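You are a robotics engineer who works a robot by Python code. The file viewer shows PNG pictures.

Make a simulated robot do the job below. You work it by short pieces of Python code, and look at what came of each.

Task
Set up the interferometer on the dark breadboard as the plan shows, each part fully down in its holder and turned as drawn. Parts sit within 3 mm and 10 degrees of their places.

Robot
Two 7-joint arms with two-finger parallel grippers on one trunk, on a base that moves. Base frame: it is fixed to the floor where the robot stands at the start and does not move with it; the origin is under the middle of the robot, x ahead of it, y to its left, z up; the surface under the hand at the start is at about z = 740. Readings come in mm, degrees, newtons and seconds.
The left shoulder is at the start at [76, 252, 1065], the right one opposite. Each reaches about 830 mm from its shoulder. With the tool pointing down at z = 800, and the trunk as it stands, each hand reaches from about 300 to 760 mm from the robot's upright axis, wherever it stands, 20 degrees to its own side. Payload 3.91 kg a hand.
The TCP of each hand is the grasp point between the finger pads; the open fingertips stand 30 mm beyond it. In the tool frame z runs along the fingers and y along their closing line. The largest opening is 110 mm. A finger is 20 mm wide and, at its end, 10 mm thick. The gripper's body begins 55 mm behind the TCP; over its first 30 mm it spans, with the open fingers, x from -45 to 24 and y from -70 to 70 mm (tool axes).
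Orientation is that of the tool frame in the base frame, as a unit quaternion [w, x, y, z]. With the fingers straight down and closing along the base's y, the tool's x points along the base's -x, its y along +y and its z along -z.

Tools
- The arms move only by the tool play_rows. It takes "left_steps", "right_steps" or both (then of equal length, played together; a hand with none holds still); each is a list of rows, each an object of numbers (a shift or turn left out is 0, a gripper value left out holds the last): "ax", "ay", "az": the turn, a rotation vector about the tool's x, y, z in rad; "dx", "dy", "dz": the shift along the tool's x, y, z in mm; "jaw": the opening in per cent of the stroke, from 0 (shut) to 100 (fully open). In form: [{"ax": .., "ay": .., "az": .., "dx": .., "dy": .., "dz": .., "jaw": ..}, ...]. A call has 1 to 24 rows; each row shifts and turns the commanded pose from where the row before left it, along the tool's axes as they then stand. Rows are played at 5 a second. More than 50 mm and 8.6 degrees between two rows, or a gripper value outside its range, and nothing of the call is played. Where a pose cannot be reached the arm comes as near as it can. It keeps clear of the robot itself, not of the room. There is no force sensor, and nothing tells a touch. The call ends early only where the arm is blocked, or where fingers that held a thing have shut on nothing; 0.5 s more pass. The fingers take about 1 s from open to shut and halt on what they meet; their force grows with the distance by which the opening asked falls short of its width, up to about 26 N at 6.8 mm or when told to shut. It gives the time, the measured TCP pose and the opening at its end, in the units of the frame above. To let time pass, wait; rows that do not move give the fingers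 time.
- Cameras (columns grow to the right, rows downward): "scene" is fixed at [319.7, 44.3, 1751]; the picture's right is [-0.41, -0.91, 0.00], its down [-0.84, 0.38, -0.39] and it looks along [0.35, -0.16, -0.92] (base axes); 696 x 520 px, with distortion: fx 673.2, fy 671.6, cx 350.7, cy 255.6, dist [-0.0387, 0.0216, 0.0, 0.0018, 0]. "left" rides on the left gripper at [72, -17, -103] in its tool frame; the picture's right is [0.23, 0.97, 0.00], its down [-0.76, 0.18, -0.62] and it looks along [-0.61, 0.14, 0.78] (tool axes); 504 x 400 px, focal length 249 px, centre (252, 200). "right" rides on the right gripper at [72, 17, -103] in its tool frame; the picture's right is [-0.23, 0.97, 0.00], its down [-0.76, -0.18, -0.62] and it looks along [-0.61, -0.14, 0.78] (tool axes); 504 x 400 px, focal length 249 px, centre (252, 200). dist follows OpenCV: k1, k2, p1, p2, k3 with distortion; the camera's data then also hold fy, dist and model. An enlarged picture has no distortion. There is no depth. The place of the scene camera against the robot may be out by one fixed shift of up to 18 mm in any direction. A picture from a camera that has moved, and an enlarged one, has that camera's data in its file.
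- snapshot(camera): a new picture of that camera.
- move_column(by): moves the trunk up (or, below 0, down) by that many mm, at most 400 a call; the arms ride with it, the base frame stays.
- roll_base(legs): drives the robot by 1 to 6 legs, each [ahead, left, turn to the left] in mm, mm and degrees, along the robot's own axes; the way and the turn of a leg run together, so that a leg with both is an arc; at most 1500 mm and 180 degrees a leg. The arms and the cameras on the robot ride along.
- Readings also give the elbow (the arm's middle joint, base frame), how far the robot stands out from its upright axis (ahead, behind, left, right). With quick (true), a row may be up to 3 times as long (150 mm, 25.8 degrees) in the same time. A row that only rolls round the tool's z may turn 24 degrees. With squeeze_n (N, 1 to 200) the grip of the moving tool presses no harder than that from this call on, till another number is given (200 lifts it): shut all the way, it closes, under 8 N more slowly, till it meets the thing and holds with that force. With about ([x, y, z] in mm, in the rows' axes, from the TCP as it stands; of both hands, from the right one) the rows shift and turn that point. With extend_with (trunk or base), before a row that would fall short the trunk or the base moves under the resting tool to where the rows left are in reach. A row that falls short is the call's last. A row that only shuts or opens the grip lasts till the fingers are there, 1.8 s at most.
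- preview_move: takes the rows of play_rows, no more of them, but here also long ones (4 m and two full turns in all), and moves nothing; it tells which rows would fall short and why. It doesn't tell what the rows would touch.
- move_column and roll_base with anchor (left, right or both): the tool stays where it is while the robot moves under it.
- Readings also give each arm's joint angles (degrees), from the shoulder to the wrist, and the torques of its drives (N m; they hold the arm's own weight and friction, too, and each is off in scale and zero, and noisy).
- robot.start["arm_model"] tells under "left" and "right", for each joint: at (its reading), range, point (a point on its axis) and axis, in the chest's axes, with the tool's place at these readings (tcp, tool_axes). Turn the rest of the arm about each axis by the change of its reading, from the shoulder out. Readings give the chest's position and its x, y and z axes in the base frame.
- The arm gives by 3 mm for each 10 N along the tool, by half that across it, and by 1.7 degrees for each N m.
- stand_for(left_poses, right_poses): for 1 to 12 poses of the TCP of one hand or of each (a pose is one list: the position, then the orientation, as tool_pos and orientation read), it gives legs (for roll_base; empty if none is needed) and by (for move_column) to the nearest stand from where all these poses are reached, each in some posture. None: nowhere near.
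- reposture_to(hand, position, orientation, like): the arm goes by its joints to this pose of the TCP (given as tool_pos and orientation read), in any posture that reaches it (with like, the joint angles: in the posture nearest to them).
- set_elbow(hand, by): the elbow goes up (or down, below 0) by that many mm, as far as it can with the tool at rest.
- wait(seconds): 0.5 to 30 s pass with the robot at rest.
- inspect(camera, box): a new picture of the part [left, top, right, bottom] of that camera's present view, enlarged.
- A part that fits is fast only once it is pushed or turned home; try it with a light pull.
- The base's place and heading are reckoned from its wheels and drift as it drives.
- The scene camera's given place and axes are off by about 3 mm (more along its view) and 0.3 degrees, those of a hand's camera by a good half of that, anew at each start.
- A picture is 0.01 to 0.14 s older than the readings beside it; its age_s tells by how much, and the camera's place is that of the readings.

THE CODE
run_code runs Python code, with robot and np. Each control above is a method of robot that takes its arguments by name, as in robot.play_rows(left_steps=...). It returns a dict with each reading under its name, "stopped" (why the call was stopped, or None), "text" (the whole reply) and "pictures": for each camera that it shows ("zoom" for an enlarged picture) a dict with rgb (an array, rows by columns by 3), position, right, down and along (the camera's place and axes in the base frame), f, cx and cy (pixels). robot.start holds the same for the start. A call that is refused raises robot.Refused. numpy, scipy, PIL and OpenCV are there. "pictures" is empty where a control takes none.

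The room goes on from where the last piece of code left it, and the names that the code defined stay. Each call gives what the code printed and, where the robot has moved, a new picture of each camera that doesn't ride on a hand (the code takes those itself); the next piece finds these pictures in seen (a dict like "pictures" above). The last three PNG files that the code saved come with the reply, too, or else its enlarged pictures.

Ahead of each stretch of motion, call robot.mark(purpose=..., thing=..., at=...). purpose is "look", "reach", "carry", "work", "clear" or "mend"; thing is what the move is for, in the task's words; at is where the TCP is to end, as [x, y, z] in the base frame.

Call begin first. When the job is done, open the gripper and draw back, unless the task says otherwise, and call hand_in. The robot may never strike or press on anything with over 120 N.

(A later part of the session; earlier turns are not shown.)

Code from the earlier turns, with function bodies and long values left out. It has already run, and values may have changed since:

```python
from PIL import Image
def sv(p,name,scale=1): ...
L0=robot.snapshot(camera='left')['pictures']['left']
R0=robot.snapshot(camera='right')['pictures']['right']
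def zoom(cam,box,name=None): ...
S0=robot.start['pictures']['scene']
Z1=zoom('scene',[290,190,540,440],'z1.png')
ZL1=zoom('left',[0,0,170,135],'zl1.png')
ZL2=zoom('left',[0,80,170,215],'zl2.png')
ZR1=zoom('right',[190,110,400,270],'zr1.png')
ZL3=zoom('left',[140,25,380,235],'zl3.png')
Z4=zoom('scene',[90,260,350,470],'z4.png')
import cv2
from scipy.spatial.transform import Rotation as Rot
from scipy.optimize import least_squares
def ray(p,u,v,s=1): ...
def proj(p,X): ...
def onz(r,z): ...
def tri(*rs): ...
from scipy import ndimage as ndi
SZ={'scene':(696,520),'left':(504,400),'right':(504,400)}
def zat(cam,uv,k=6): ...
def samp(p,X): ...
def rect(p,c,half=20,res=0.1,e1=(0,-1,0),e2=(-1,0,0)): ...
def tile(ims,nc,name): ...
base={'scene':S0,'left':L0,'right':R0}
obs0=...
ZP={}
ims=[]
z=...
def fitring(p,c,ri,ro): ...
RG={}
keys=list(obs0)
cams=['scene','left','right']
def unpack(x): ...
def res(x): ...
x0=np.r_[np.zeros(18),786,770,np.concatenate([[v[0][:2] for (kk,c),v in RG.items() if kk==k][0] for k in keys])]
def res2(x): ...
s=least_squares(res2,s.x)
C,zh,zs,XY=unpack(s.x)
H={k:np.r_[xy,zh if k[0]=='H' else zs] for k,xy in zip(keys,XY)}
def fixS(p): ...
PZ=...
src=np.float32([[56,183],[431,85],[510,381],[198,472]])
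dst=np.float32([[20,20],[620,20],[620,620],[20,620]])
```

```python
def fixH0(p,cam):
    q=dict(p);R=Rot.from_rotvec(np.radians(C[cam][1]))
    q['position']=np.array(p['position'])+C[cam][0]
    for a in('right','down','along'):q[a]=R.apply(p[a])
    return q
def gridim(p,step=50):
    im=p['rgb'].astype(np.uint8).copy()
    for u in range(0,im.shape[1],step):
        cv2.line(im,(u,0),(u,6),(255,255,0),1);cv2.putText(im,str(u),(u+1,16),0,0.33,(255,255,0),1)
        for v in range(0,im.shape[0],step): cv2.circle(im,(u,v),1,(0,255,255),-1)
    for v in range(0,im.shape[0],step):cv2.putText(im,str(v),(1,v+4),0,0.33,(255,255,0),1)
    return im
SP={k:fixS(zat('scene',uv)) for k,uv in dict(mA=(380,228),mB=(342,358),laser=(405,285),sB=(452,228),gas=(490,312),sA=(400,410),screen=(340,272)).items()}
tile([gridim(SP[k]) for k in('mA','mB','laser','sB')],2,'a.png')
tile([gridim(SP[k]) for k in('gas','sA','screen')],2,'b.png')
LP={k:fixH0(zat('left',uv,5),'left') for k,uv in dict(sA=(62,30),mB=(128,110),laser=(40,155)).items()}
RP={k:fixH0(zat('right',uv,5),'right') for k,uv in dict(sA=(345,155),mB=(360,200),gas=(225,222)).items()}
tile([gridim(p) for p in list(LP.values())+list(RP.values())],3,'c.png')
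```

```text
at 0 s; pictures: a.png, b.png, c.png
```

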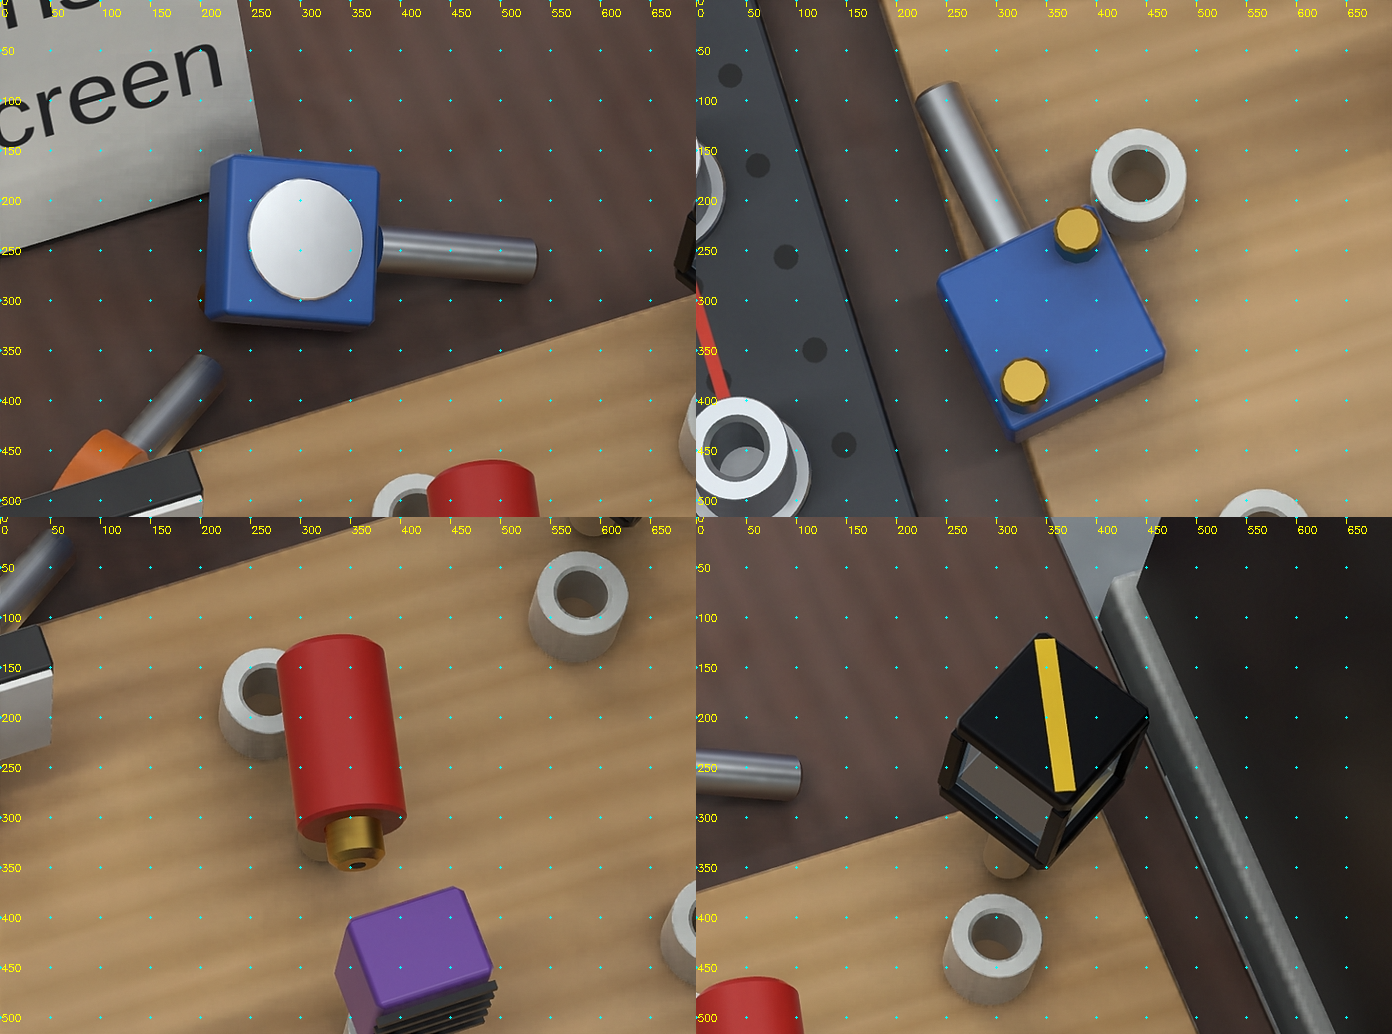

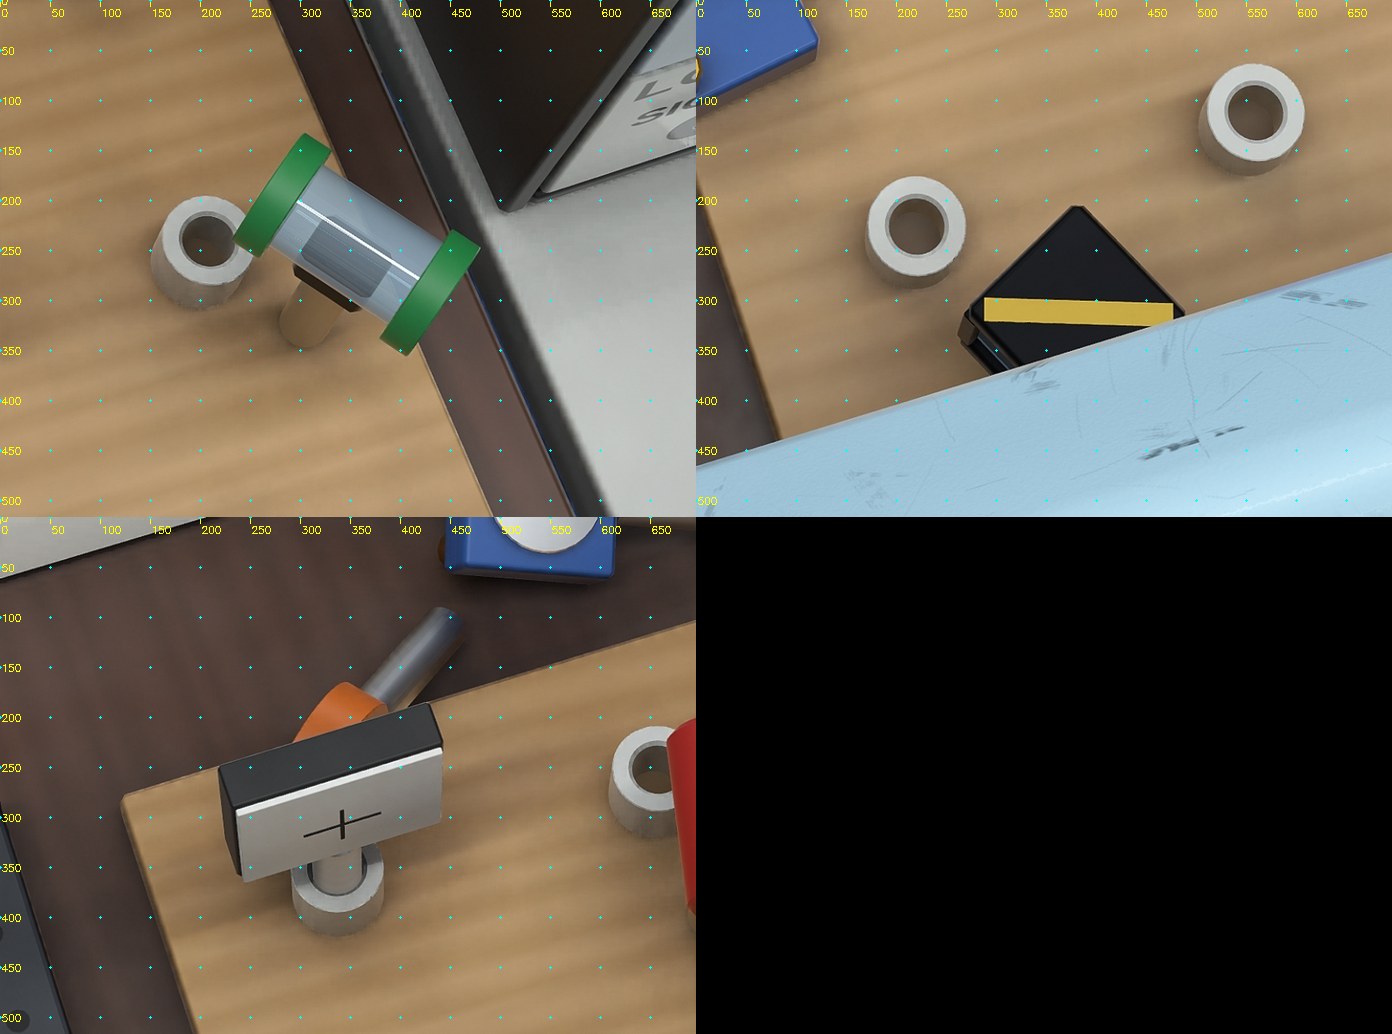

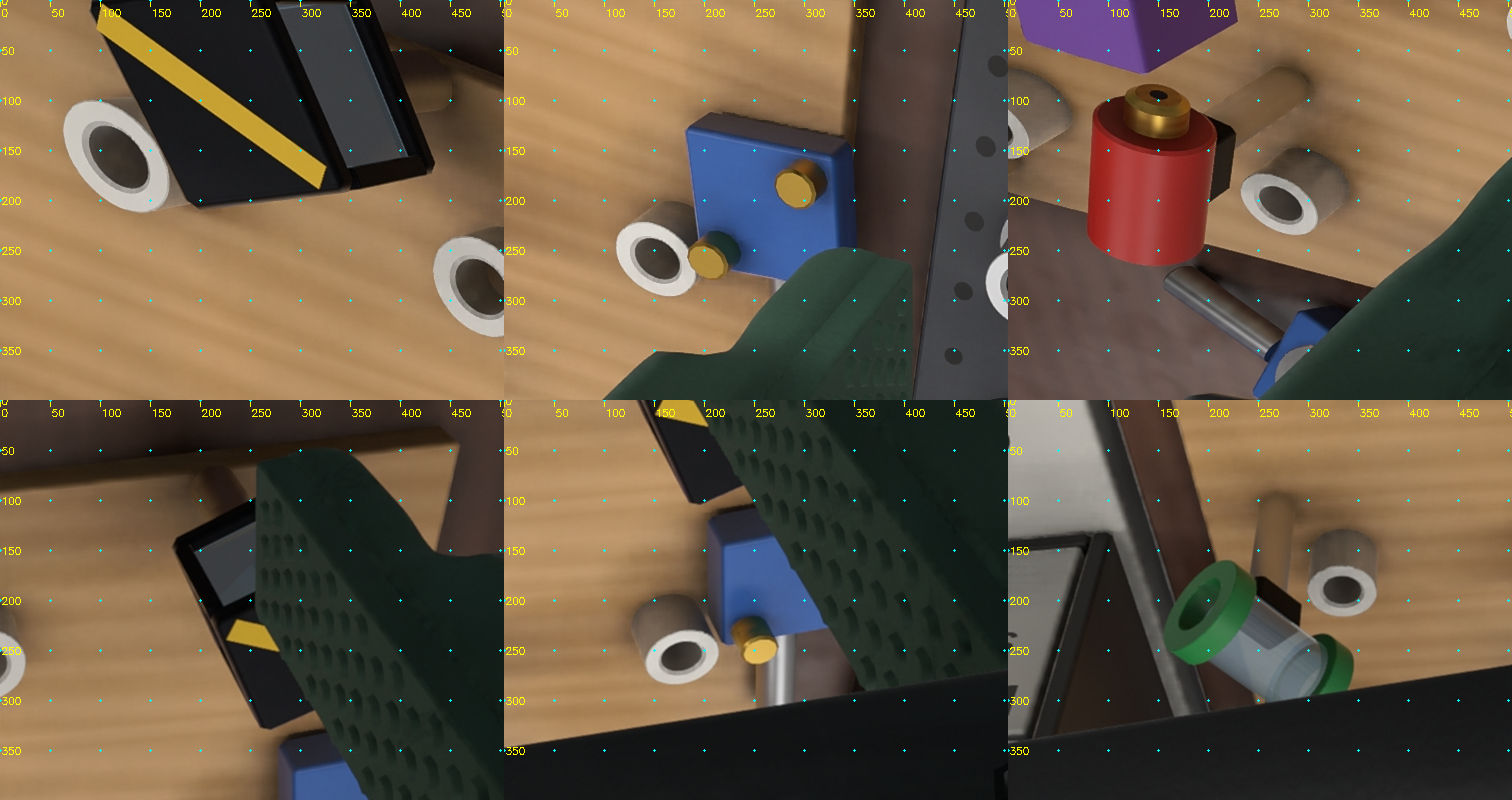

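```python
def az(v):return np.degrees(np.arctan2(v[1],v[0]))
print('sA stripe ends')
a=tri(ray(SP['sA'],288,309),ray(LP['sA'],322,178));b=tri(ray(SP['sA'],477,315),ray(LP['sA'],100,16),ray(RP['sA'],232,230));print(a,b,(a[0]+b[0])/2,az(b[0]-a[0]),np.linalg.norm(a[0]-b[0]))
zt=(a[0][2]+b[0][2])/2
a=onz(ray(SP['sB'],349,123),zt);b=onz(ray(SP['sB'],370,273),zt);print('sB',a,b,(a+b)/2,az(a-b),np.linalg.norm(a-b), 'foot',onz(ray(SP['sB'],310,338),752))
print('laser tip',tri(ray(SP['laser'],359,348),ray(LP['laser'],150,95)),'foot',onz(ray(LP['laser'],281,83),752))
print('mB knobs',tri(ray(SP['mB'],328,380),ray(LP['mB'],291,189)),tri(ray(SP['mB'],381,229),ray(LP['mB'],203,261),ray(RP['mB'],256,251)))
print('mA post end',tri(ray(SP['mA'],533,257),ray(LP['laser'],166,277)))
print('gas end',tri(ray(SP['gas'],443,302),ray(RP['gas'],188,213)),'foot',onz(ray(SP['gas'],303,325),752),onz(ray(RP['gas'],269,105),752))
for zz in (822,):
    a=onz(ray(SP['gas'],443,302),zz);b=onz(ray(SP['gas'],268,186),zz);print(a,b,(a+b)/2,az(a-b),np.linalg.norm(a-b))
    print('laser',onz(ray(SP['laser'],359,348),zz),onz(ray(SP['laser'],330,137),zz),onz(ray(SP['laser'],352,306),zz))
s20=H['s10']*2-H['s00'];print('s20',s20)
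for zz in(836,838,840,842):print([onz(ray(SP['screen'],*uv),zz) for uv in((219,250),(430,186),(442,230),(236,294))])
print('mB back',[onz(ray(SP['mB'],*uv),770) for uv in((240,276),(396,202),(470,356),(314,430))])
print('plan bottom',[onz(ray(fixS(S0),*uv),740) for uv in((119,287),(366,217))])
print('box bottom',[onz(ray(fixS(S0),*uv),740) for uv in((516,304),(468,196))])
for zz in (900,920,950,980,1000):
    print(zz,'plan top',[onz(ray(fixS(S0),*uv),zz) for uv in((37,121),(337,41))],'box top',[onz(ray(fixS(S0),*uv),zz) for uv in((565,224),(506,96))])
```

```text
sA stripe ends
(array([413.72, -69.53, 843.91]), array([0.08, 0.08])) (array([ 395.09, -107.31,  843.45]), array([0.15, 0.15, 0.27])) [404.4  -88.42 843.68] -116.25150968114768 42.12166794240179
sB [ 660.31 -294.41  843.68] [ 621.3  -279.53  843.68] [ 640.81 -286.97  843.68] -20.873750779631738 41.74572069737113 foot [ 642.83 -287.82  752.  ]
laser tip (array([ 560.1 , -169.71,  820.89]), array([0.07, 0.07])) foot [ 589.39 -180.73  752.  ]
mB knobs (array([503.71, -34.56, 783.46]), array([0.23, 0.23])) (array([531.95, -61.53, 785.02]), array([0.22, 0.29, 0.09]))
mA post end (array([ 691.12, -249.92,  743.26]), array([0.37, 0.37]))
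gas end (array([ 472.87, -285.98,  825.35]), array([0.88, 0.88])) foot [ 495.9  -274.78  752.  ] [ 495.37 -274.51  752.  ]
[ 473.52 -286.23  822.  ] [ 517.04 -262.13  822.  ] [ 495.28 -274.18  822.  ] -151.02167054070347 49.75012523764605
laser [ 559.74 -169.5   822.  ] [ 612.24 -187.68  822.  ] [ 570.13 -172.78  822.  ]
s20 [635.27 -92.92 772.42]
[array([650.32, -69.13, 836.  ]), array([ 644.18, -122.99,  836.  ]), array([ 632.41, -120.78,  836.  ]), array([638.09, -68.28, 836.  ])]
[array([649.57, -68.89, 838.  ]), array([ 643.44, -122.63,  838.  ]), array([ 631.69, -120.43,  838.  ]), array([637.36, -68.04, 838.  ])]
[array([648.82, -68.65, 840.  ]), array([ 642.7 , -122.28,  840.  ]), array([ 630.98, -120.07,  840.  ]), array([636.64, -67.8 , 840.  ])]
[array([648.06, -68.41, 842.  ]), array([ 641.96, -121.92,  842.  ]), array([ 630.26, -119.72,  842.  ]), array([635.91, -67.57, 842.  ])]
mB back [array([539.46, -26.31, 770.  ]), array([540.4 , -69.35, 770.  ]), array([497.49, -69.69, 770.  ]), array([496.87, -27.28, 770.  ])]
plan bottom [array([794.12, 222.34, 740.  ]), array([ 741.66, -191.4 ,  740.  ])]
box bottom [array([ 503.77, -342.14,  740.  ]), array([ 705.54, -365.38,  740.  ])]
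900 plan top [array([1026.98,  228.64,  900.  ]), array([ 974.1 , -245.58,  900.  ])] box top [array([ 546.48, -404.14,  900.  ]), array([ 770.09, -437.18,  900.  ])]
920 plan top [array([1010.04,  224.22,  920.  ]), array([ 958.4 , -238.87,  920.  ])] box top [array([ 540.81, -393.7 ,  920.  ]), array([ 759.18, -425.98,  920.  ])]
950 plan top [array([984.63, 217.59, 950.  ]), array([ 934.85, -228.8 ,  950.  ])] box top [array([ 532.32, -378.05,  950.  ]), array([ 742.81, -409.16,  950.  ])]
980 plan top [array([959.21, 210.95, 980.  ]), array([ 911.3 , -218.74,  980.  ])] box top [array([ 523.83, -362.41,  980.  ]), array([ 726.44, -392.35,  980.  ])]
1000 plan top [array([ 942.27,  206.53, 1000.  ]), array([ 895.6 , -212.03, 1000.  ])] box top [array([ 518.17, -351.97, 1000.  ]), array([ 715.53, -381.14, 1000.  ])]
at 0 s; pictures: none, as the robot has not moved
```

```python
R0f=fixH0(R0,'right');L0f=fixH0(L0,'left');S0f=fixS(S0)
print('table front',[onz(ray(R0f,*uv,2),740) for uv in((343,200),(700,160),(1000,117))],[onz(ray(L0f,*uv,2),740) for uv in((762,152),(420,0))])
print('leg feet',[onz(ray(R0f,*uv,2),0) for uv in((432,84),(463,86),(775,50),(254,112))],onz(ray(L0f,588,66,2),0))
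print('box corner',tri(ray(SP['gas'],508,212),ray(RP['gas'],100,135)))
ST=robot.start
AM=ST['arm_model']
def fk(hand,q,st,full=False):
    m=AM[hand];R=np.eye(3);t=np.zeros(3);P=[];A=[]
    for i in range(7):
        a=np.array(m['axis'][i]);p=np.array(m['point'][i]);P.append(R@p+t);A.append(R@a)
        Ri=Rot.from_rotvec(a/np.linalg.norm(a)*np.radians(q[i]-m['at'][i])).as_matrix()
        t=R@(p-Ri@p)+t;R=R@Ri
    Rc=np.array(st['chest axes']).T;pc=np.array(st['chest position'])
    X=Rc@(R@np.array(m['tcp'])+t)+pc;RR=Rc@R@np.array(m['tool_axes']).T
    if full:return X,RR,np.array(P)@Rc.T+pc,np.array(A)@Rc.T
    return X,RR
for h in('left','right'):
    print(*fk(h,ST[h+'_joint angles'],ST,True),sep='\n')
def ori(psi,lean=0):
    # psi: azimuth in which camera looks; lean>0: body leans toward the camera side (tool points forward)
    return (Rot.from_euler('z',psi,degrees=True)*Rot.from_euler('y',180-lean,degrees=True)).as_matrix()
def quat(R):
    q=Rot.from_matrix(R).as_quat();return [float(q[3]),float(q[0]),float(q[1]),float(q[2])]
def Rq(q):return Rot.from_quat([q[1],q[2],q[3],q[0]]).as_matrix()
def pose(tip,R,d=25):return [float(v) for v in np.array(tip)-R[:,2]*d]+quat(R)
print(ori(0,30))
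print(robot.stand_for(right_poses=[pose((718,-190,758),ori(62,-15))]))
print(robot.stand_for(left_poses=[pose((718,-190,758),ori(-118,15))]))
Z6=zoom('scene',[100,360,330,520],'z6.png');Z7=zoom('scene',[520,270,696,410],'z7.png')
```

```text
table front [array([ 314.47, -302.55,  740.  ]), array([342.91, -67.48, 740.  ]), array([359.14, 111.91, 740.  ])] [array([386.24, 318.69, 740.  ]), array([355.14,  51.35, 740.  ])]
leg feet [array([ 320.98, -329.48,    0.  ]), array([ 336.92, -274.32,    0.  ]), array([409.37, 284.8 ,   0.  ]), array([ 288.04, -675.18,    0.  ])] [400.45 286.42   0.  ]
box corner (array([ 502.35, -341.76,  742.58]), array([0.31, 0.31]))
[ 413.83  122.42 1056.35]
[[-1.  0.  0.]
 [ 0.  1.  0.]
 [-0.  0. -1.]]
[[  75.75  182.   1065.08]
 [  75.75  252.   1065.08]
 [ 161.77  301.9  1073.4 ]
 [ 374.6   395.3  1107.68]
 [ 406.47  311.19 1157.55]
 [ 413.58  122.28 1246.35]
 [ 413.65  122.32 1191.36]]
[[ 0.   -1.    0.  ]
 [-0.1   0.    1.  ]
 [-0.86 -0.5  -0.08]
 [ 0.31 -0.39 -0.86]
 [-0.03  0.9  -0.43]
 [ 1.    0.04  0.  ]
 [-0.   -0.    1.  ]]
[ 310.82 -190.74  984.07]
[[-1. -0.  0.]
 [-0.  1.  0.]
 [-0.  0. -1.]]
[[  75.75 -182.   1065.08]
 [  75.75 -252.   1065.08]
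 [ 146.49 -321.06 1051.38]
 [ 331.   -465.46 1034.66]
 [ 343.86 -377.22 1085.72]
 [ 310.7  -190.83 1174.07]
 [ 310.73 -190.81 1119.08]]
[[ 0.   -1.    0.  ]
 [-0.19  0.   -0.98]
 [ 0.71 -0.69 -0.14]
 [-0.28 -0.45  0.85]
 [-0.16  0.89  0.42]
 [ 0.98  0.17  0.  ]
 [ 0.    0.   -1.  ]]
[[-0.87  0.    0.5 ]
 [ 0.    1.    0.  ]
 [-0.5   0.   -0.87]]
{'stopped': None, 'text': 'legs: [[150.0, 0.0, 0.0]]\nby: -100.0', 'legs': [[150.0, 0.0, 0.0]], 'by': -100.0, 'pictures': {}}
{'stopped': None, 'text': 'legs: [[75.0, -75.0, 0.0], [0.0, 0.0, -30.0]]\nby: -100.0', 'legs': [[75.0, -75.0, 0.0], [0.0, 0.0, -30.0]], 'by': -100.0, 'pictures': {}}
at 0 s; pictures: scene, z6.png, z7.png
```

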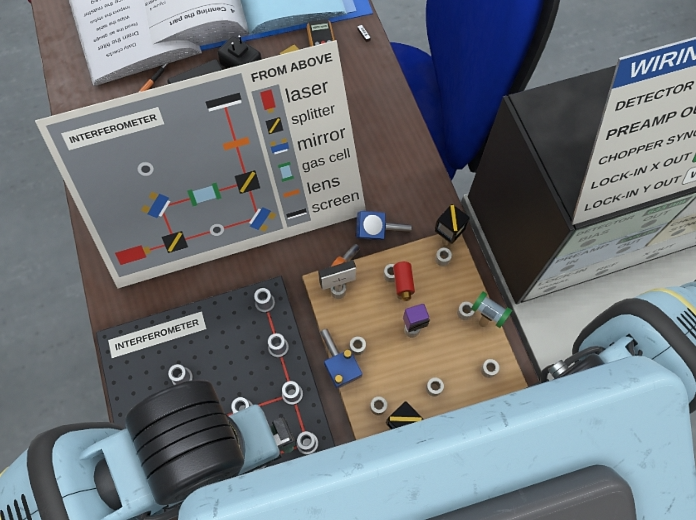

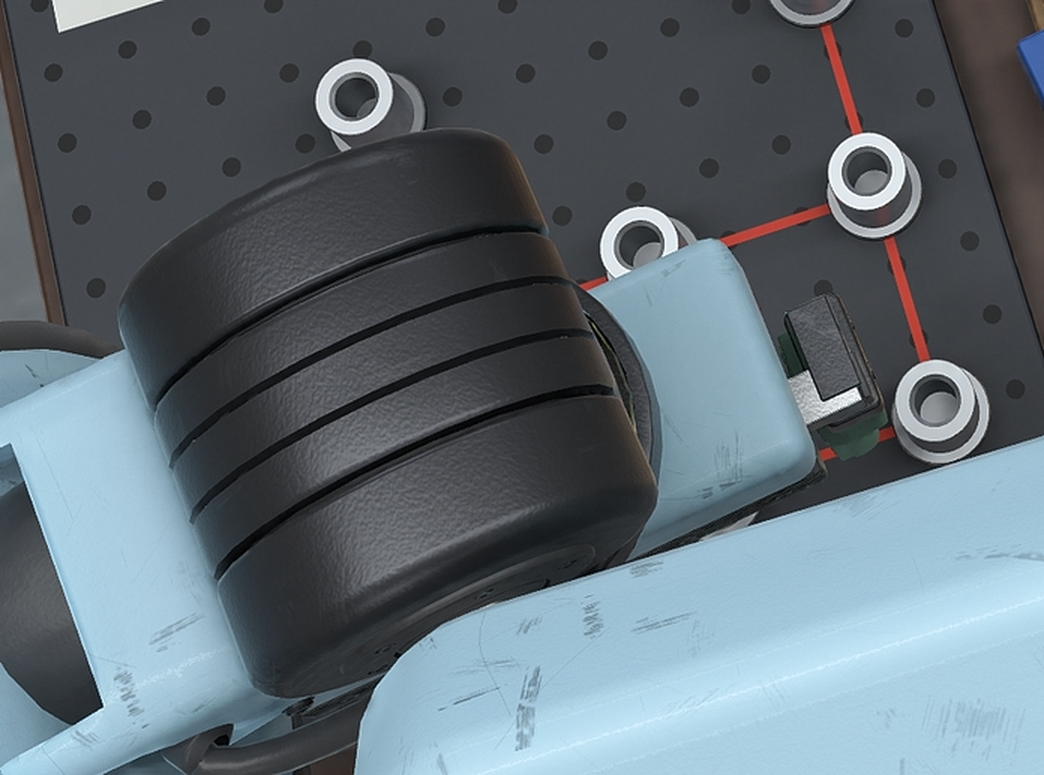

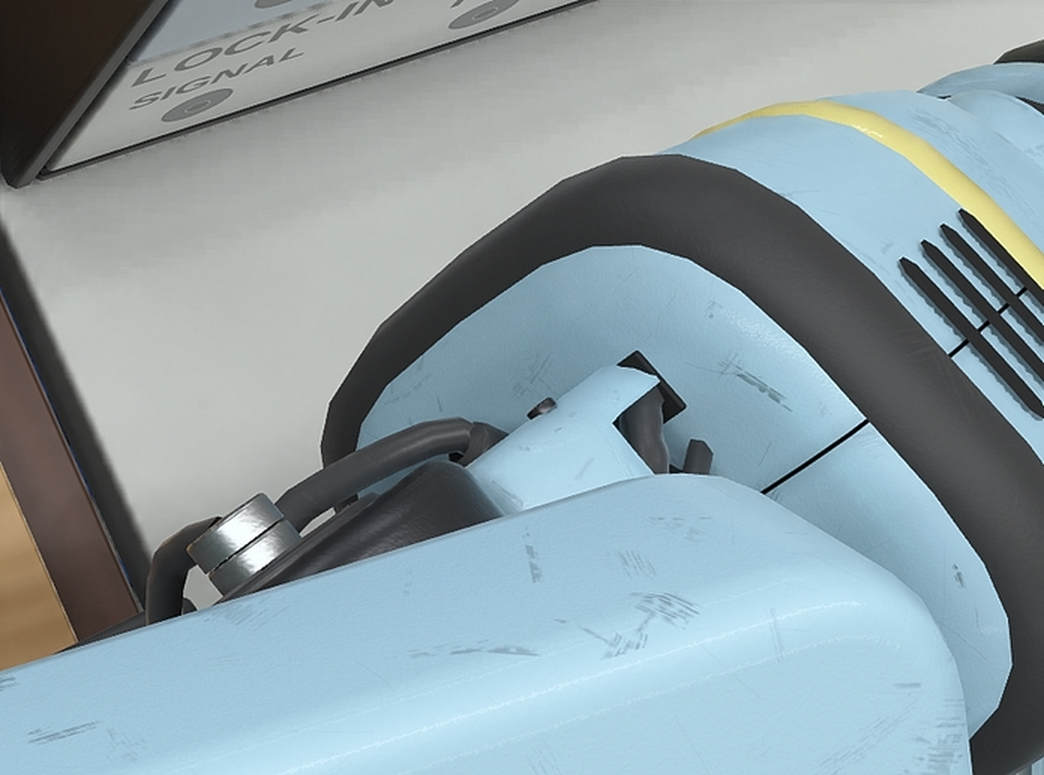

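```python
def totool(p,st,hand):
    R=Rq(st[hand+'_orientation']);t=np.array(st[hand+'_tool_pos']);q=dict(p)
    q['position']=R.T@(np.array(p['position'])-t)
    for a in('right','down','along'):q[a]=R.T@np.array(p[a])
    return q
def onpl(r,n,c):
    o,d=r;n=np.array(n,float);return o+d*(c-o@n)/(d@n)
Lt=totool(L0,ST,'left');print({k:v for k,v in Lt.items() if k!='rgb'})
print('rail',[onz(ray(Lt,*uv,2),-55) for uv in((120,410),(890,535))],[onpl(ray(Lt,*uv,2),(1,0,0),24) for uv in((120,410),(890,535),(8,540),(984,660),(0,560),(1008,680))])
print('finger +y inner',[onpl(ray(Lt,*uv,2),(0,1,0),55) for uv in((694,329),(668,377),(727,508),(790,515))])
print('finger -y inner',[onpl(ray(Lt,*uv,2),(0,1,0),-55) for uv in((319,246),(318,295),(243,424),(185,415))])
print('outer -y',[onpl(ray(Lt,*uv,2),(1,0,0),10) for uv in((300,240),(280,243),(245,281),(215,283),(178,322),(140,350),(105,390))])
print('outer +y',[onpl(ray(Lt,*uv,2),(1,0,0),10) for uv in((716,332),(748,380),(778,396),(830,470),(865,522))])
# mirror A model fit: part frame: x face, y width, z up (post down), origin head centre
def boxedges(lo,hi):
    E=[];V=[np.array([x,y,z]) for x in(lo[0],hi[0]) for y in(lo[1],hi[1]) for z in(lo[2],hi[2])]
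    for i in range(8):
        for b in(1,2,4):
            if not i&b:E.append(np.array([V[i],V[i|b]],float))
    return E
def circ(c,ax,r,n=48):
    th=np.linspace(0,2*np.pi,n+1);i,j=[(1,2),(0,2),(0,1)][ax];P=np.tile(np.array(c,float),(n+1,1));P[:,i]+=r*np.cos(th);P[:,j]+=r*np.sin(th);return P
def draw(p,E,R=np.eye(3),t=np.zeros(3),im=None,col=(255,0,255)):
    if im is None:im=p['rgb'].astype(np.uint8).copy()
    for e in E:
        X=e@R.T+t
        if ((X-p['position'])@p['along']).min()<5:continue
        uv=((proj(p,X)-0.5)*16).astype(np.int32);cv2.polylines(im,[uv],False,col,1,cv2.LINE_AA,4)
    return im
POST=[circ((0,0,-70),2,6),circ((0,0,-21),2,6)]
MIR=boxedges((-8,-21,-21),(8,21,21))+[circ((10,0,0),0,15)]+POST
ob=[((8,21,21),(229,154)),((8,21,-21),(380,167)),((8,-21,-21),(376,324)),((8,-21,21),(222,316)),((-8,21,21),(209,165)),((-8,-21,21),(204,321)),((0,0,-70),(533,257))]
def f(x):
    R=Rot.from_rotvec(x[3:6]).as_matrix()
    r=np.concatenate([proj(SP['mA'],R@np.array(P)+x[:3])-uv for P,uv in ob])
    return np.r_[r,proj(LP['laser'],R@np.array((0,0,-70))+x[:3])-(166,277)]
zz=np.array([np.cos(1.08),np.sin(1.08),0]);xx=np.array([0,0,1.]);Ri=np.stack([xx,np.cross(zz,xx),zz],1)
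s=least_squares(f,np.r_[718,-190,758,Rot.from_matrix(Ri).as_rotvec()]);mA_t=s.x[:3];mA_R=Rot.from_rotvec(s.x[3:]).as_matrix();print(mA_t,mA_R,s.fun,az(mA_R[:,2]))
tile([draw(SP['mA'],MIR,mA_R,mA_t),draw(LP['laser'],MIR,mA_R,mA_t)],2,'a.png')
print(robot.preview_move(left_steps=[{'dx':-100,'dz':100}]))
```

```text
{'position': array([  71.89,  -15.6 , -103.84]), 'right': array([0.23, 0.97, 0.  ]), 'down': array([-0.76,  0.18, -0.62]), 'along': array([-0.61,  0.14,  0.78]), 'f': 249.3, 'cx': 252.0, 'cy': 200.0, 'age_s': 0.037}
rail [array([ 21.39, -53.96, -55.  ]), array([ 21.29,  59.41, -55.  ])] [array([ 24.  , -51.98, -57.52]), array([ 24.  ,  55.39, -57.62]), array([ 24.  , -51.18, -76.01]), array([ 24.  ,  55.91, -75.87]), array([ 24.  , -50.43, -78.  ]), array([ 24.  ,  57.38, -78.04])]
finger +y inner [array([12.35, 55.  , 22.45]), array([-5.34, 55.  , 22.5 ]), array([ -4.9 ,  55.  , -29.51]), array([  9.82,  55.  , -42.93])]
finger -y inner [array([  6.69, -55.  ,  35.9 ]), array([ -8.67, -55.  ,  34.98]), array([-11.52, -55.  , -21.4 ]), array([  7.83, -55.  , -40.64])]
outer -y [array([ 10.  , -58.39,  29.98]), array([ 10.  , -62.16,  25.56]), array([ 10.  , -62.05,   2.47]), array([ 10.  , -67.07,  -0.99]), array([ 10.  , -66.56, -18.11]), array([ 10.  , -67.87, -28.63]), array([ 10.  , -66.98, -40.14])]
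outer +y [array([10.  , 65.49, 28.62]), array([10.  , 65.84,  3.86]), array([10.  , 72.37, -1.19]), array([ 10.  ,  72.46, -27.58]), array([ 10.  ,  72.12, -41.7 ])]
[ 713.93 -186.01  764.76] [[-0.41  0.85  0.34]
 [-0.13 -0.42  0.9 ]
 [ 0.9   0.33  0.28]] [-0.23  3.75 -2.99  0.99 -3.14 -1.15  2.21 -1.69  1.99 -0.38  2.44 -2.    0.12  1.72 -0.38  1.96] 69.28238423885065
{'stopped': None, 'text': 'every row is in reach', 'every row is in reach': '', 'pictures': {}}
at 0 s; pictures: scene, a.png
```

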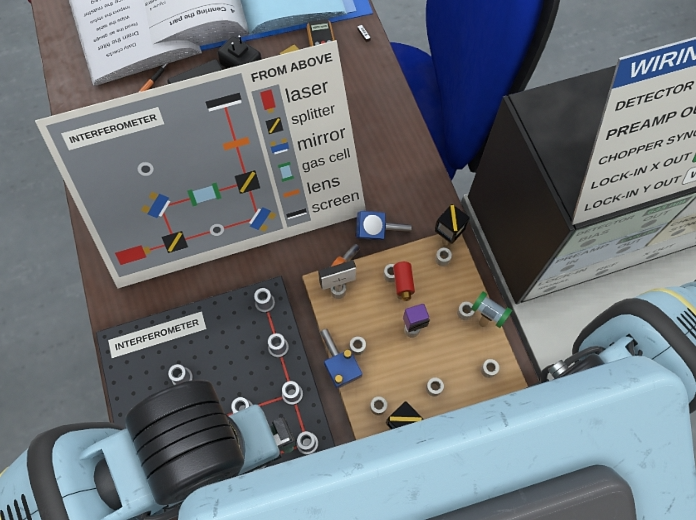

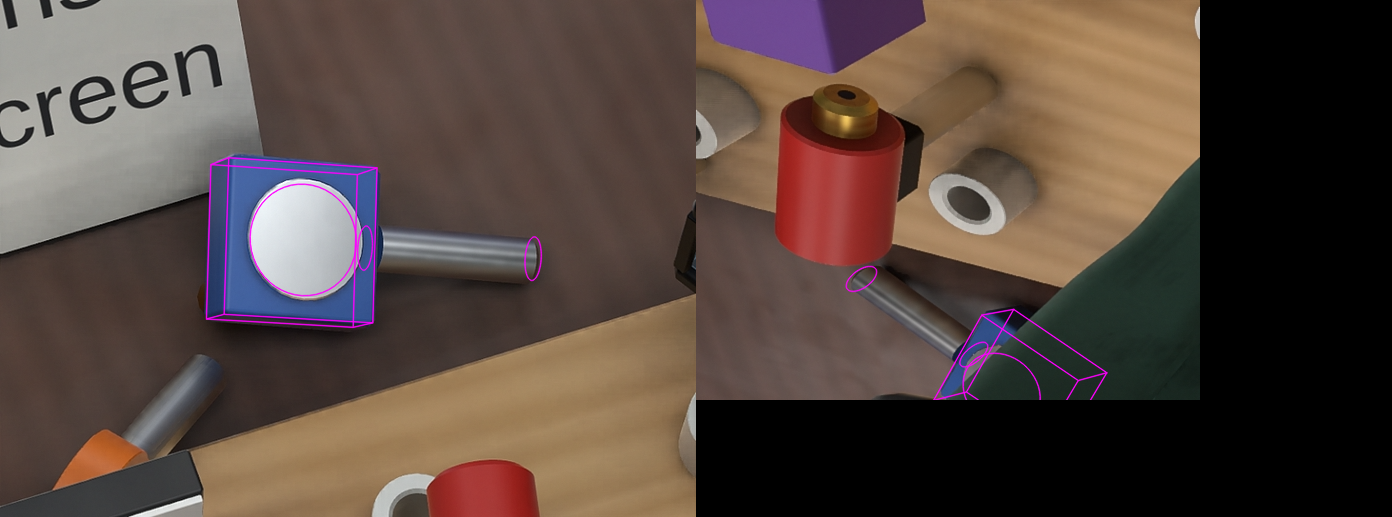

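```python
def Rz(a):return Rot.from_euler('z',a,degrees=True).as_matrix()
def Ry(a):return Rot.from_euler('y',a,degrees=True).as_matrix()
def Rx(a):return Rot.from_euler('x',a,degrees=True).as_matrix()
# mirror B: face down, z (top) toward -x ; y = z cross x
RB=np.stack([[0,0,-1.],np.cross([-1,0,0],[0,0,-1.]),[-1,0,0]],1);print(RB)
obB=[(SP['mB'],(-8,-21,-21),(238,275)),(SP['mB'],(-8,21,-21),(397,201)),(SP['mB'],(-8,21,21),(471,355)),(SP['mB'],(-8,-21,21),(312,430)),(LP['mB'],(-8,21,21),(185,128)),(LP['mB'],(-8,-21,21),(331,156)),(LP['mB'],(8,21,21),(208,111)),(LP['mB'],(8,-21,21),(349,139)),(RP['mB'],(-8,21,21),(220,144)),(RP['mB'],(8,21,21),(204,112)),(RP['mB'],(-8,21,-21),(221,245)),(SP['mB'],(0,0,-70),(241,96))]
def f(x):
    R=Rot.from_rotvec(x[3:6]).as_matrix()@RB
    return np.concatenate([proj(p,R@np.array(P)+x[:3])-uv for p,P,uv in obB])
s=least_squares(f,[518,-48,763,0,0,0]);mB_t=s.x[:3];mB_R=Rot.from_rotvec(s.x[3:]).as_matrix()@RB;print(mB_t,mB_R,s.fun)
print('knobs',mB_R.T@(np.array([503.71,-34.56,783.46])-mB_t),mB_R.T@(np.array([531.95,-61.53,785.02])-mB_t))
print('lens post end',onz(ray(SP['screen'],450,105),746),'tray far edge',[onz(ray(SP['screen'],*uv),752) for uv in((122,277),(696,103))])
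for zz in(755,760,765,770):print(onz(ray(SP['screen'],372,195),zz))
for zz in(1100,1150,1200,1250):print('sign top',onz(ray(S0f,618,52),zz))
def chest_for(dx,dy,h):
    R=Rz(h);b=np.array([-5.5,0,0])
    return {'chest position':R@(np.array(ST['chest position'])-b)+b+[dx,dy,0],'chest axes':np.array(ST['chest axes'])@R.T}
def ik(hand,X,R,q0,st,n=60,qref=None):
    q=np.array(q0,float);lo,hi=np.array(AM[hand]['range']).T
    for i in range(n):
        x,r,P,A=fk(hand,q,st,True)
        e=np.r_[(X-x)/300,Rot.from_matrix(R@r.T).as_rotvec()]
        if np.linalg.norm(e)<2e-3 and i>1:break
        J=np.r_[np.cross(A,x-P).T/300,A.T]
        Jp=J.T@np.linalg.inv(J@J.T+1e-3*np.eye(6))
        g=np.radians(np.clip(lo+20-q,0,None)-np.clip(q-hi+20,0,None))*0.3
        dq=Jp@e+(np.eye(7)-Jp@J)@g
        dq*=min(1,0.3/np.abs(dq).max());q=np.clip(q+np.degrees(dq),lo,hi)
    return q,np.linalg.norm(e),P[3],P[5]
from scipy.spatial.transform import Slerp
def ikpath(hand,q,st,X1,R1,n=10):
    X0,R0_=fk(hand,q,st);sl=Slerp([0,1],Rot.from_matrix([R0_,R1]))
    for a in np.linspace(0,1,n+1)[1:]:q,e,el,wr=ik(hand,X0+(X1-X0)*a,sl(a).as_matrix(),q,st,15)
    return q,e,el,wr
def tcp(tip,R,d=30):return np.array(tip,float)-R[:,2]*d
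hp=lambda k:H[k]+[0,0,38]
tests={'mA pick':(mA_t,mA_R@ori(180,42)),'mA>Hm2':(hp('Hm2'),Rz(-141.3)@ori(180,42)),'mA>Hm1':(hp('Hm1'),Rz(38.7)@ori(180,42)),
'mB pick':(mB_t,mB_R@ori(0,45)),'mB>Hm2':(hp('Hm2'),Rz(-141.3)@ori(0,45)),'mB>Hm1':(hp('Hm1'),Rz(38.7)@ori(0,45)),
'sB':((641,-287,822),ori(-66,20)),'Hs2':(hp('Hs2'),ori(-96,20)),'gas':((495,-274,815),ori(-61,15)),'gas2':((495,-274,815),ori(-151,20)),'sA':((404,-88,822),ori(-71,0)),'Hs1':(hp('Hs1'),ori(-6,0)),
'laser':((589,-181,812),ori(-19,0)),'Hlaser':(hp('Hlaser'),ori(-96,0)),'Hscreen':(hp('Hscreen'),ori(-6,0)),'lens':((660,-105,765),ori(-60,35)),'Hlens':(hp('Hlens'),ori(-96,40))}
for hd in(-30,):
    st=chest_for(0,0,hd);print('heading',hd)
    for k,(t,R) in tests.items():
        q,e,el,wr=ikpath('left',np.array(ST['left_joint angles']),st,tcp(t,R),R);print(k,q.round(),round(e,3),el.round(),wr.round())
sv(robot.inspect(camera='right',box=[60,0,440,100])['pictures']['zoom'],'a.png',2)
```

```text
[[ 0. -0. -1.]
 [ 0. -1.  0.]
 [-1. -0.  0.]]
[517.61 -47.81 761.94] [[-0.07  0.02 -1.  ]
 [-0.01 -1.   -0.02]
 [-1.    0.01  0.07]] [ 3.64  5.14 -3.03  7.2  -3.14  0.33  1.39 -0.45 -0.81  1.21 -0.38  3.28 -2.25 -0.81 -1.6   0.62  0.56  1.72  0.47  2.19 -3.64 -6.04 -2.67 -8.04]
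knobs [-20.67 -13.35  15.05] [-23.87  14.14 -12.54]
lens post end [ 696.83 -153.96  746.  ] tray far edge [array([685.65, -52.66, 752.  ]), array([ 667.3 , -213.53,  752.  ])]
[ 678.25 -122.26  755.  ]
[ 676.38 -121.44  760.  ]
[ 674.51 -120.63  765.  ]
[ 672.64 -119.81  770.  ]
sign top [ 661.07 -481.82 1100.  ]
sign top [ 633.79 -441.78 1150.  ]
sign top [ 606.5  -401.74 1200.  ]
sign top [ 579.21 -361.7  1250.  ]
heading -30
mA pick [100.  33. -69.  61. -89.  59. -73.] 0.0 [509. 177. 963.] [709. -58. 943.]
mA>Hm2 [ 142.   72. -131.  144. -130.  106.  -38.] 0.011 [ 454.  382. 1091.] [421.  92. 991.]
mA>Hm1 [  47.   36.    5.  117.  -81.  115. -172.] 1.259 [373. 302. 814.] [566. 134. 987.]
mB pick [ 162.  -11. -147.  134. -129.   48. -172.] 0.524 [ 382.  -23. 1253.] [306. -88. 960.]
mB>Hm2 [  39.   68.    1.   93.  -65.  110. -172.] 1.839 [385. 427. 956.] [655. 281. 982.]
mB>Hm1 [ 138.   26. -124.  140. -101.  107.    1.] 0.001 [ 515.  134. 1133.] [321. -54. 984.]
sB [ 114.   16.  -82.   63. -103.   72. -170.] 0.0 [ 505.   72. 1025.] [ 610. -218. 1029.]
Hs2 [ 100.   77.  -72.  127.  -89.   71. -172.] 0.461 [ 434.  405. 1036.] [ 524.  110. 1035.]
gas [ 115.   18.  -87.   92. -107.   80. -137.] 0.0 [ 509.   82. 1027.] [ 467. -224. 1028.]
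gas2 [ 107.   14.  -72.   71.  -90.   90. -172.] 1.302 [496.  63. 990.] [ 560. -237. 1022.]
sA [ 116.   38.  -87.  127.  -95.   92. -133.] 0.0 [ 523.  197. 1035.] [ 404.  -88. 1042.]
Hs1 [ 111.   99.  -84.  142.  -93.   86. -113.] 0.0 [ 340.  477. 1072.] [ 459.  193. 1048.]
laser [ 117.   25.  -88.   78.  -94.   89. -117.] 0.0 [ 519.  120. 1040.] [ 589. -181. 1032.]
Hlaser [ 109.  112.  -84.  137.  -91.   82. -172.] 0.843 [ 270.  501. 1089.] [ 467.  267. 1048.]
Hscreen [ 117.   54.  -86.   88.  -93.   90. -121.] 0.0 [ 507.  284. 1048.] [ 666.   19. 1048.]
lens [  99.   54.  -80.  100. -116.   51. -159.] 0.0 [494. 293. 985.] [597.   4. 945.]
Hlens [  68.   75.  -40.  109.  -75.   61. -172.] 0.922 [418. 413. 998.] [605. 167. 997.]
at 0 s; pictures: a.png
```

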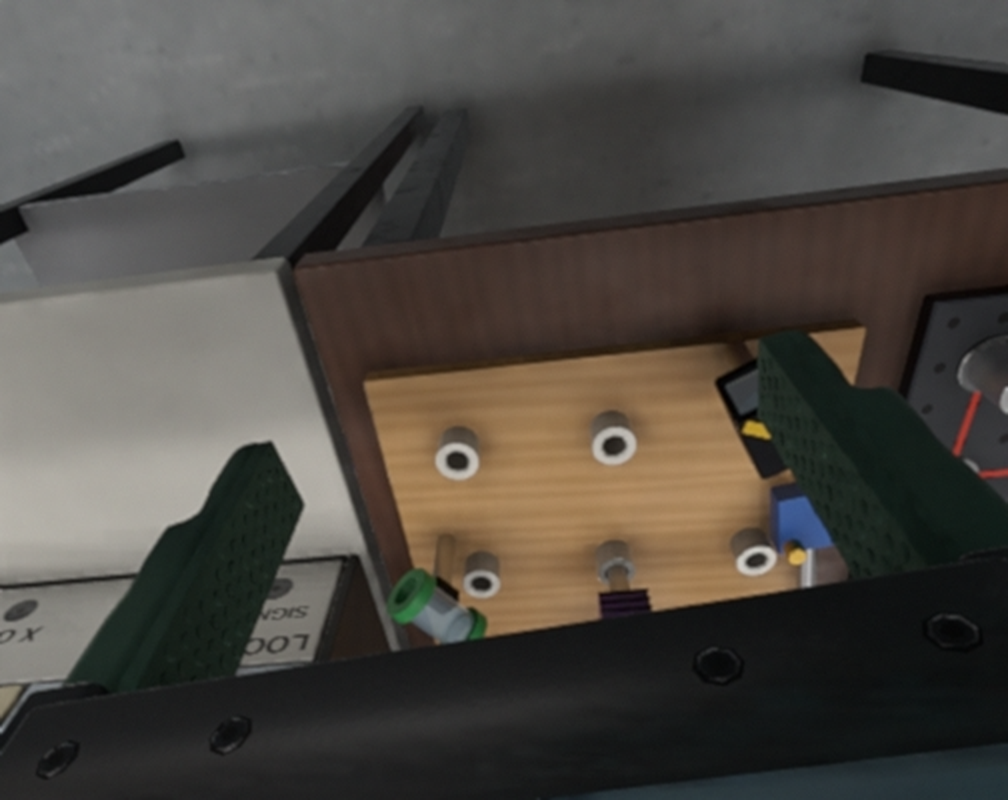

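```python
import time
def best(hand,X,R,st,seeds):
    lo,hi=np.array(AM[hand]['range']).T;b=None
    for q0 in seeds:
        q,e,el,wr=ik(hand,X,R,q0,st,50)
        m=min((q-lo).min(),(hi-q).min()) if e<5e-3 else -e*100
        if b is None or m>b[0]:b=(m,q,el,wr)
    return b
def seeds(h):
    q=np.array(ST[h+'_joint angles']);return [np.r_[q[:6],j] for j in(-100,0,110)]
tests={'screen':('left',(635,-93,824),ori(-6,20)),'Hscreen':('left',hp('Hscreen'),ori(-6,20)),
'lens':('left',(660,-105,765),ori(125,-35)),'Hlens':('left',hp('Hlens'),ori(264,38)),'Hlens84':('left',hp('Hlens'),ori(84,30)),
'mA pick':('left',mA_t,mA_R@ori(180,40)),'mA>Hm2':('left',hp('Hm2'),Rz(-141.3)@ori(180,40)),'mA>Hm2 up':('left',hp('Hm2')+[0,0,45],Rz(-141.3)@ori(180,40)),'mA>Hm1':('left',hp('Hm1'),Rz(38.7)@ori(180,40)),
'mB>Hm2':('left',hp('Hm2'),Rz(-141.3)@ori(0,45)),'mB pickL':('left',mB_t,mB_R@ori(0,45)),
'mB pick':('right',mB_t,mB_R@ori(0,45)),'mB>Hm1':('right',hp('Hm1'),Rz(38.7)@ori(0,45)),
'sA':('right',(404,-88,822),ori(19,20)),'Hs2':('right',hp('Hs2'),ori(84,20)),
'sB':('left',(641,-287,822),ori(114,-25)),'Hs1':('left',hp('Hs1'),ori(84,-25)),'gas':('left',(495,-274,815),ori(-61,20)),'Hgas':('left',hp('Hgas'),ori(-6,20)),
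'laser':('left',(589,-181,812),ori(-19,12)),'Hlaser':('left',hp('Hlaser'),ori(84,12))}
t0=time.time()
for b in((0,0,-25),(0,-60,-18)):
    st=chest_for(*b);print(b,fk('left',ST['left_joint angles'],st,True)[2][1],fk('right',ST['right_joint angles'],st,True)[2][1])
    for k,(h,t,R) in tests.items():
        m,q,el,wr=best(h,tcp(t,R),R,st,seeds(h));print('%10s'%k,h[0],round(m),q.round(),el.round(),wr.round())
print(time.time()-t0)
```

```text
(0, 0, -25) [ 174.63  194.05 1065.08] [ -38.37 -262.73 1065.08]
    screen l 27 [ 113.   34.  -84.   95. -117.   88. -101.] [ 505.  219. 1024.] [ 560.  -85. 1031.]
   Hscreen l 29 [ 110.   51.  -79.  102. -116.   86. -111.] [ 483.  316. 1021.] [ 591.   27. 1035.]
      lens l 43 [  97.   45.  -76.   96. -121.   56.   24.] [479. 287. 964.] [588.  -2. 945.]
     Hlens l 35 [ 89.  68. -61. 105. -77.  62. 137.] [421. 410. 998.] [ 605.  162. 1001.]
   Hlens84 l 2 [ 120.   34.  -94.   91. -100.  113.  -15.] [ 508.  216. 1050.] [ 579.  -82. 1019.]
   mA pick l 46 [101.  23. -68.  50. -86.  61. -81.] [491. 161. 963.] [713. -52. 940.]
    mA>Hm2 l 4 [ 116.   68. -100.  140. -131.  111.  -47.] [ 437.  400. 1045.] [423.  96. 997.]
 mA>Hm2 up l 0 [ 122.   69.  -95.  142. -123.  115.  -49.] [ 435.  404. 1062.] [ 423.   96. 1042.]
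    mA>Hm1 l 28 [105.  70. -82. 116. -60.  74. 102.] [ 425.  412. 1027.] [552. 132. 997.]
    mB>Hm2 l 22 [104.  78. -82.  90. -51.  93.  73.] [ 397.  442. 1038.] [654. 282. 984.]
  mB pickL l 13 [ 107.   35. -102.  126. -148.  102.  119.] [497. 227. 984.] [373. -49. 927.]
   mB pick r 18 [  99.   -5.  -92.   93.   27.  -80. -104.] [ 260. -337.  934.] [373. -49. 927.]
    mB>Hm1 r 21 [103.  -2. -90. 108.  38. -66.  52.] [ 264. -356.  959.] [320. -54. 984.]
        sA r 23 [105.   6. -82. 113.  59. -92.  59.] [ 250. -404.  972.] [ 333. -113. 1029.]
       Hs2 r 2 [108. -21. -76.  57.  80. -82. -34.] [ 289. -254. 1001.] [ 508.  -40. 1035.]
        sB l 33 [ 110.   10.  -76.   60. -109.   70.    7.] [ 484.   82. 1005.] [ 603. -202. 1021.]
       Hs1 l 11 [ 86. 105. -68. 133. -73.  57. -49.] [ 274.  510. 1110.] [ 468.  285. 1027.]
       gas l 34 [ 113.   13.  -86.   90. -112.   77. -138.] [ 491.   99. 1014.] [ 459. -208. 1022.]
      Hgas l 6 [ 101.   73.  -74.  138. -117.   89.  -97.] [ 414.  424. 1029.] [ 450.  118. 1035.]
     laser l 27 [ 113.   20.  -83.   83. -110.   88. -112.] [ 501.  139. 1017.] [ 546. -166. 1027.]
    Hlaser l 7 [ 99.  95. -72. 137. -99.  95. -28.] [ 321.  495. 1073.] [ 462.  222. 1043.]
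(0, -60, -18) [ 149.64  154.56 1065.08] [  -6.1  -324.77 1065.08]
    screen l 28 [ 113.   33.  -84.   95. -117.   87. -106.] [ 476.  212. 1023.] [ 560.  -85. 1031.]
   Hscreen l 31 [ 110.   49.  -79.   99. -115.   84. -118.] [ 447.  300. 1020.] [ 591.   27. 1035.]
      lens l 47 [  97.   42.  -75.   94. -117.   55.   16.] [445. 272. 961.] [588.  -2. 945.]
     Hlens l 43 [ 91.  63. -60. 100. -74.  68. 129.] [386. 379. 989.] [ 605.  162. 1002.]
   Hlens84 l 3 [ 120.   32.  -95.   91. -102.  112.  -21.] [ 479.  208. 1051.] [ 579.  -82. 1019.]
   mA pick l 41 [102.  18. -67.  46. -85.  64. -88.] [468. 133. 964.] [713. -52. 940.]
    mA>Hm2 l 6 [ 111.   70.  -94.  138. -136.  107.  -58.] [ 376.  398. 1037.] [423.  96. 997.]
 mA>Hm2 up l 5 [ 121.   71.  -94.  139. -128.  109.  -59.] [ 376.  401. 1060.] [ 423.   96. 1042.]
    mA>Hm1 l 32 [106.  67. -82. 112. -59.  79.  96.] [ 384.  389. 1025.] [552. 132. 997.]
    mB>Hm2 l 15 [106.  70. -82.  81. -53. 100.  68.] [ 373.  400. 1030.] [655. 282. 984.]
  mB pickL l 13 [ 105.   38. -100.  129. -151.   99.  113.] [460. 242. 979.] [373. -49. 927.]
   mB pick r 16 [100.  -7. -94.  92.  27. -84. -97.] [ 303. -350.  941.] [373. -49. 927.]
    mB>Hm1 r 17 [106.  -6. -92. 106.  36. -69.  61.] [ 312. -362.  971.] [320. -54. 984.]
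        sA r 21 [107.   4. -84. 114.  59. -94.  69.] [ 304. -416.  979.] [ 333. -113. 1029.]
       Hs2 r 3 [108. -20. -76.  58.  78. -81. -27.] [ 319. -281. 1000.] [ 508.  -40. 1035.]
        sB l 32 [ 110.    9.  -76.   63. -108.   70.    4.] [ 468.   75. 1002.] [ 603. -202. 1021.]
       Hs1 l 18 [ 86. 100. -65. 126. -70.  63. -58.] [ 235.  476. 1094.] [ 468.  285. 1027.]
       gas l 31 [ 112.   14.  -85.   95. -112.   77. -141.] [ 475.  100. 1011.] [ 458. -208. 1022.]
      Hgas l 10 [ 101.   73.  -73.  134. -116.   86. -107.] [ 359.  413. 1029.] [ 450.  118. 1035.]
     laser l 27 [ 113.   20.  -83.   85. -110.   88. -116.] [ 480.  135. 1016.] [ 546. -166. 1027.]
    Hlaser l 13 [  99.   92.  -72.  131. -100.   95.  -38.] [ 273.  465. 1066.] [ 462.  222. 1043.]
0.6504015922546387
at 0 s; pictures: none, as the robot has not moved
```

```python
ims=[]
for k in('Hs2','Hlens','Hm1'):
    p=fixS(ZP[k,'scene'][0])
    for d in(30,34,38):
        im=rect(p,H[k]-[0,0,d],12,0.08).copy();cv2.circle(im,(150,150),int(6.4/0.08),(255,0,255),1);ims.append(im)
tile(ims,3,'a.png')
robot.mark(purpose='reach',thing='screen',at=[625,-92,852])
st=robot.roll_base(legs=[[10,-50,-21]]);print(st['text'])
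L1=robot.snapshot(camera='left');print(L1.keys());L1=L1['pictures']['left'];sv(L1,'l.png',2)
```

```text
t: 1.9
left_tool_pos: [431.9, -84.3, 1056.1]
left_orientation: [-0.001, 0.18, 0.984, 0.0]
left_gripper_width: 110.0
left_joint angles: [127.6, 30.0, -62.9, 112.8, -72.8, 115.2, -92.2]
left_joint torques: [13.98, -2.32, 9.8, -0.6, 0.0, -0.02, 0.2]
left_elbow: [492.3, 187.4, 1108.3]
right_tool_pos: [224.2, -340.4, 984.6]
right_orientation: [0.001, 0.181, 0.983, 0.001]
right_gripper_width: 109.9
right_joint angles: [111.1, 43.8, -51.3, 142.0, 110.5, -115.1, 100.0]
right_joint torques: [10.56, 0.95, 4.22, -1.56, 0.03, 0.08, 0.19]
right_elbow: [148.1, -603.8, 1033.1]
trunk travel left (down, up): [-328.0, 186.0]
robot x, y, heading: [-1.5, -51.1, -20.9]
stands out: [468.0, 311.0, 468.0, 543.0]
chest position: [56.4, -72.7, 1074.5]
chest axes: [[0.7922, -0.3005, -0.5311], [0.3548, 0.9349, 0.0002], [0.4965, -0.1887, 0.8473]]
dict_keys(['stopped', 'text', 'taken', 'pictures'])
at 2 s; pictures: scene, a.png, l.png
```

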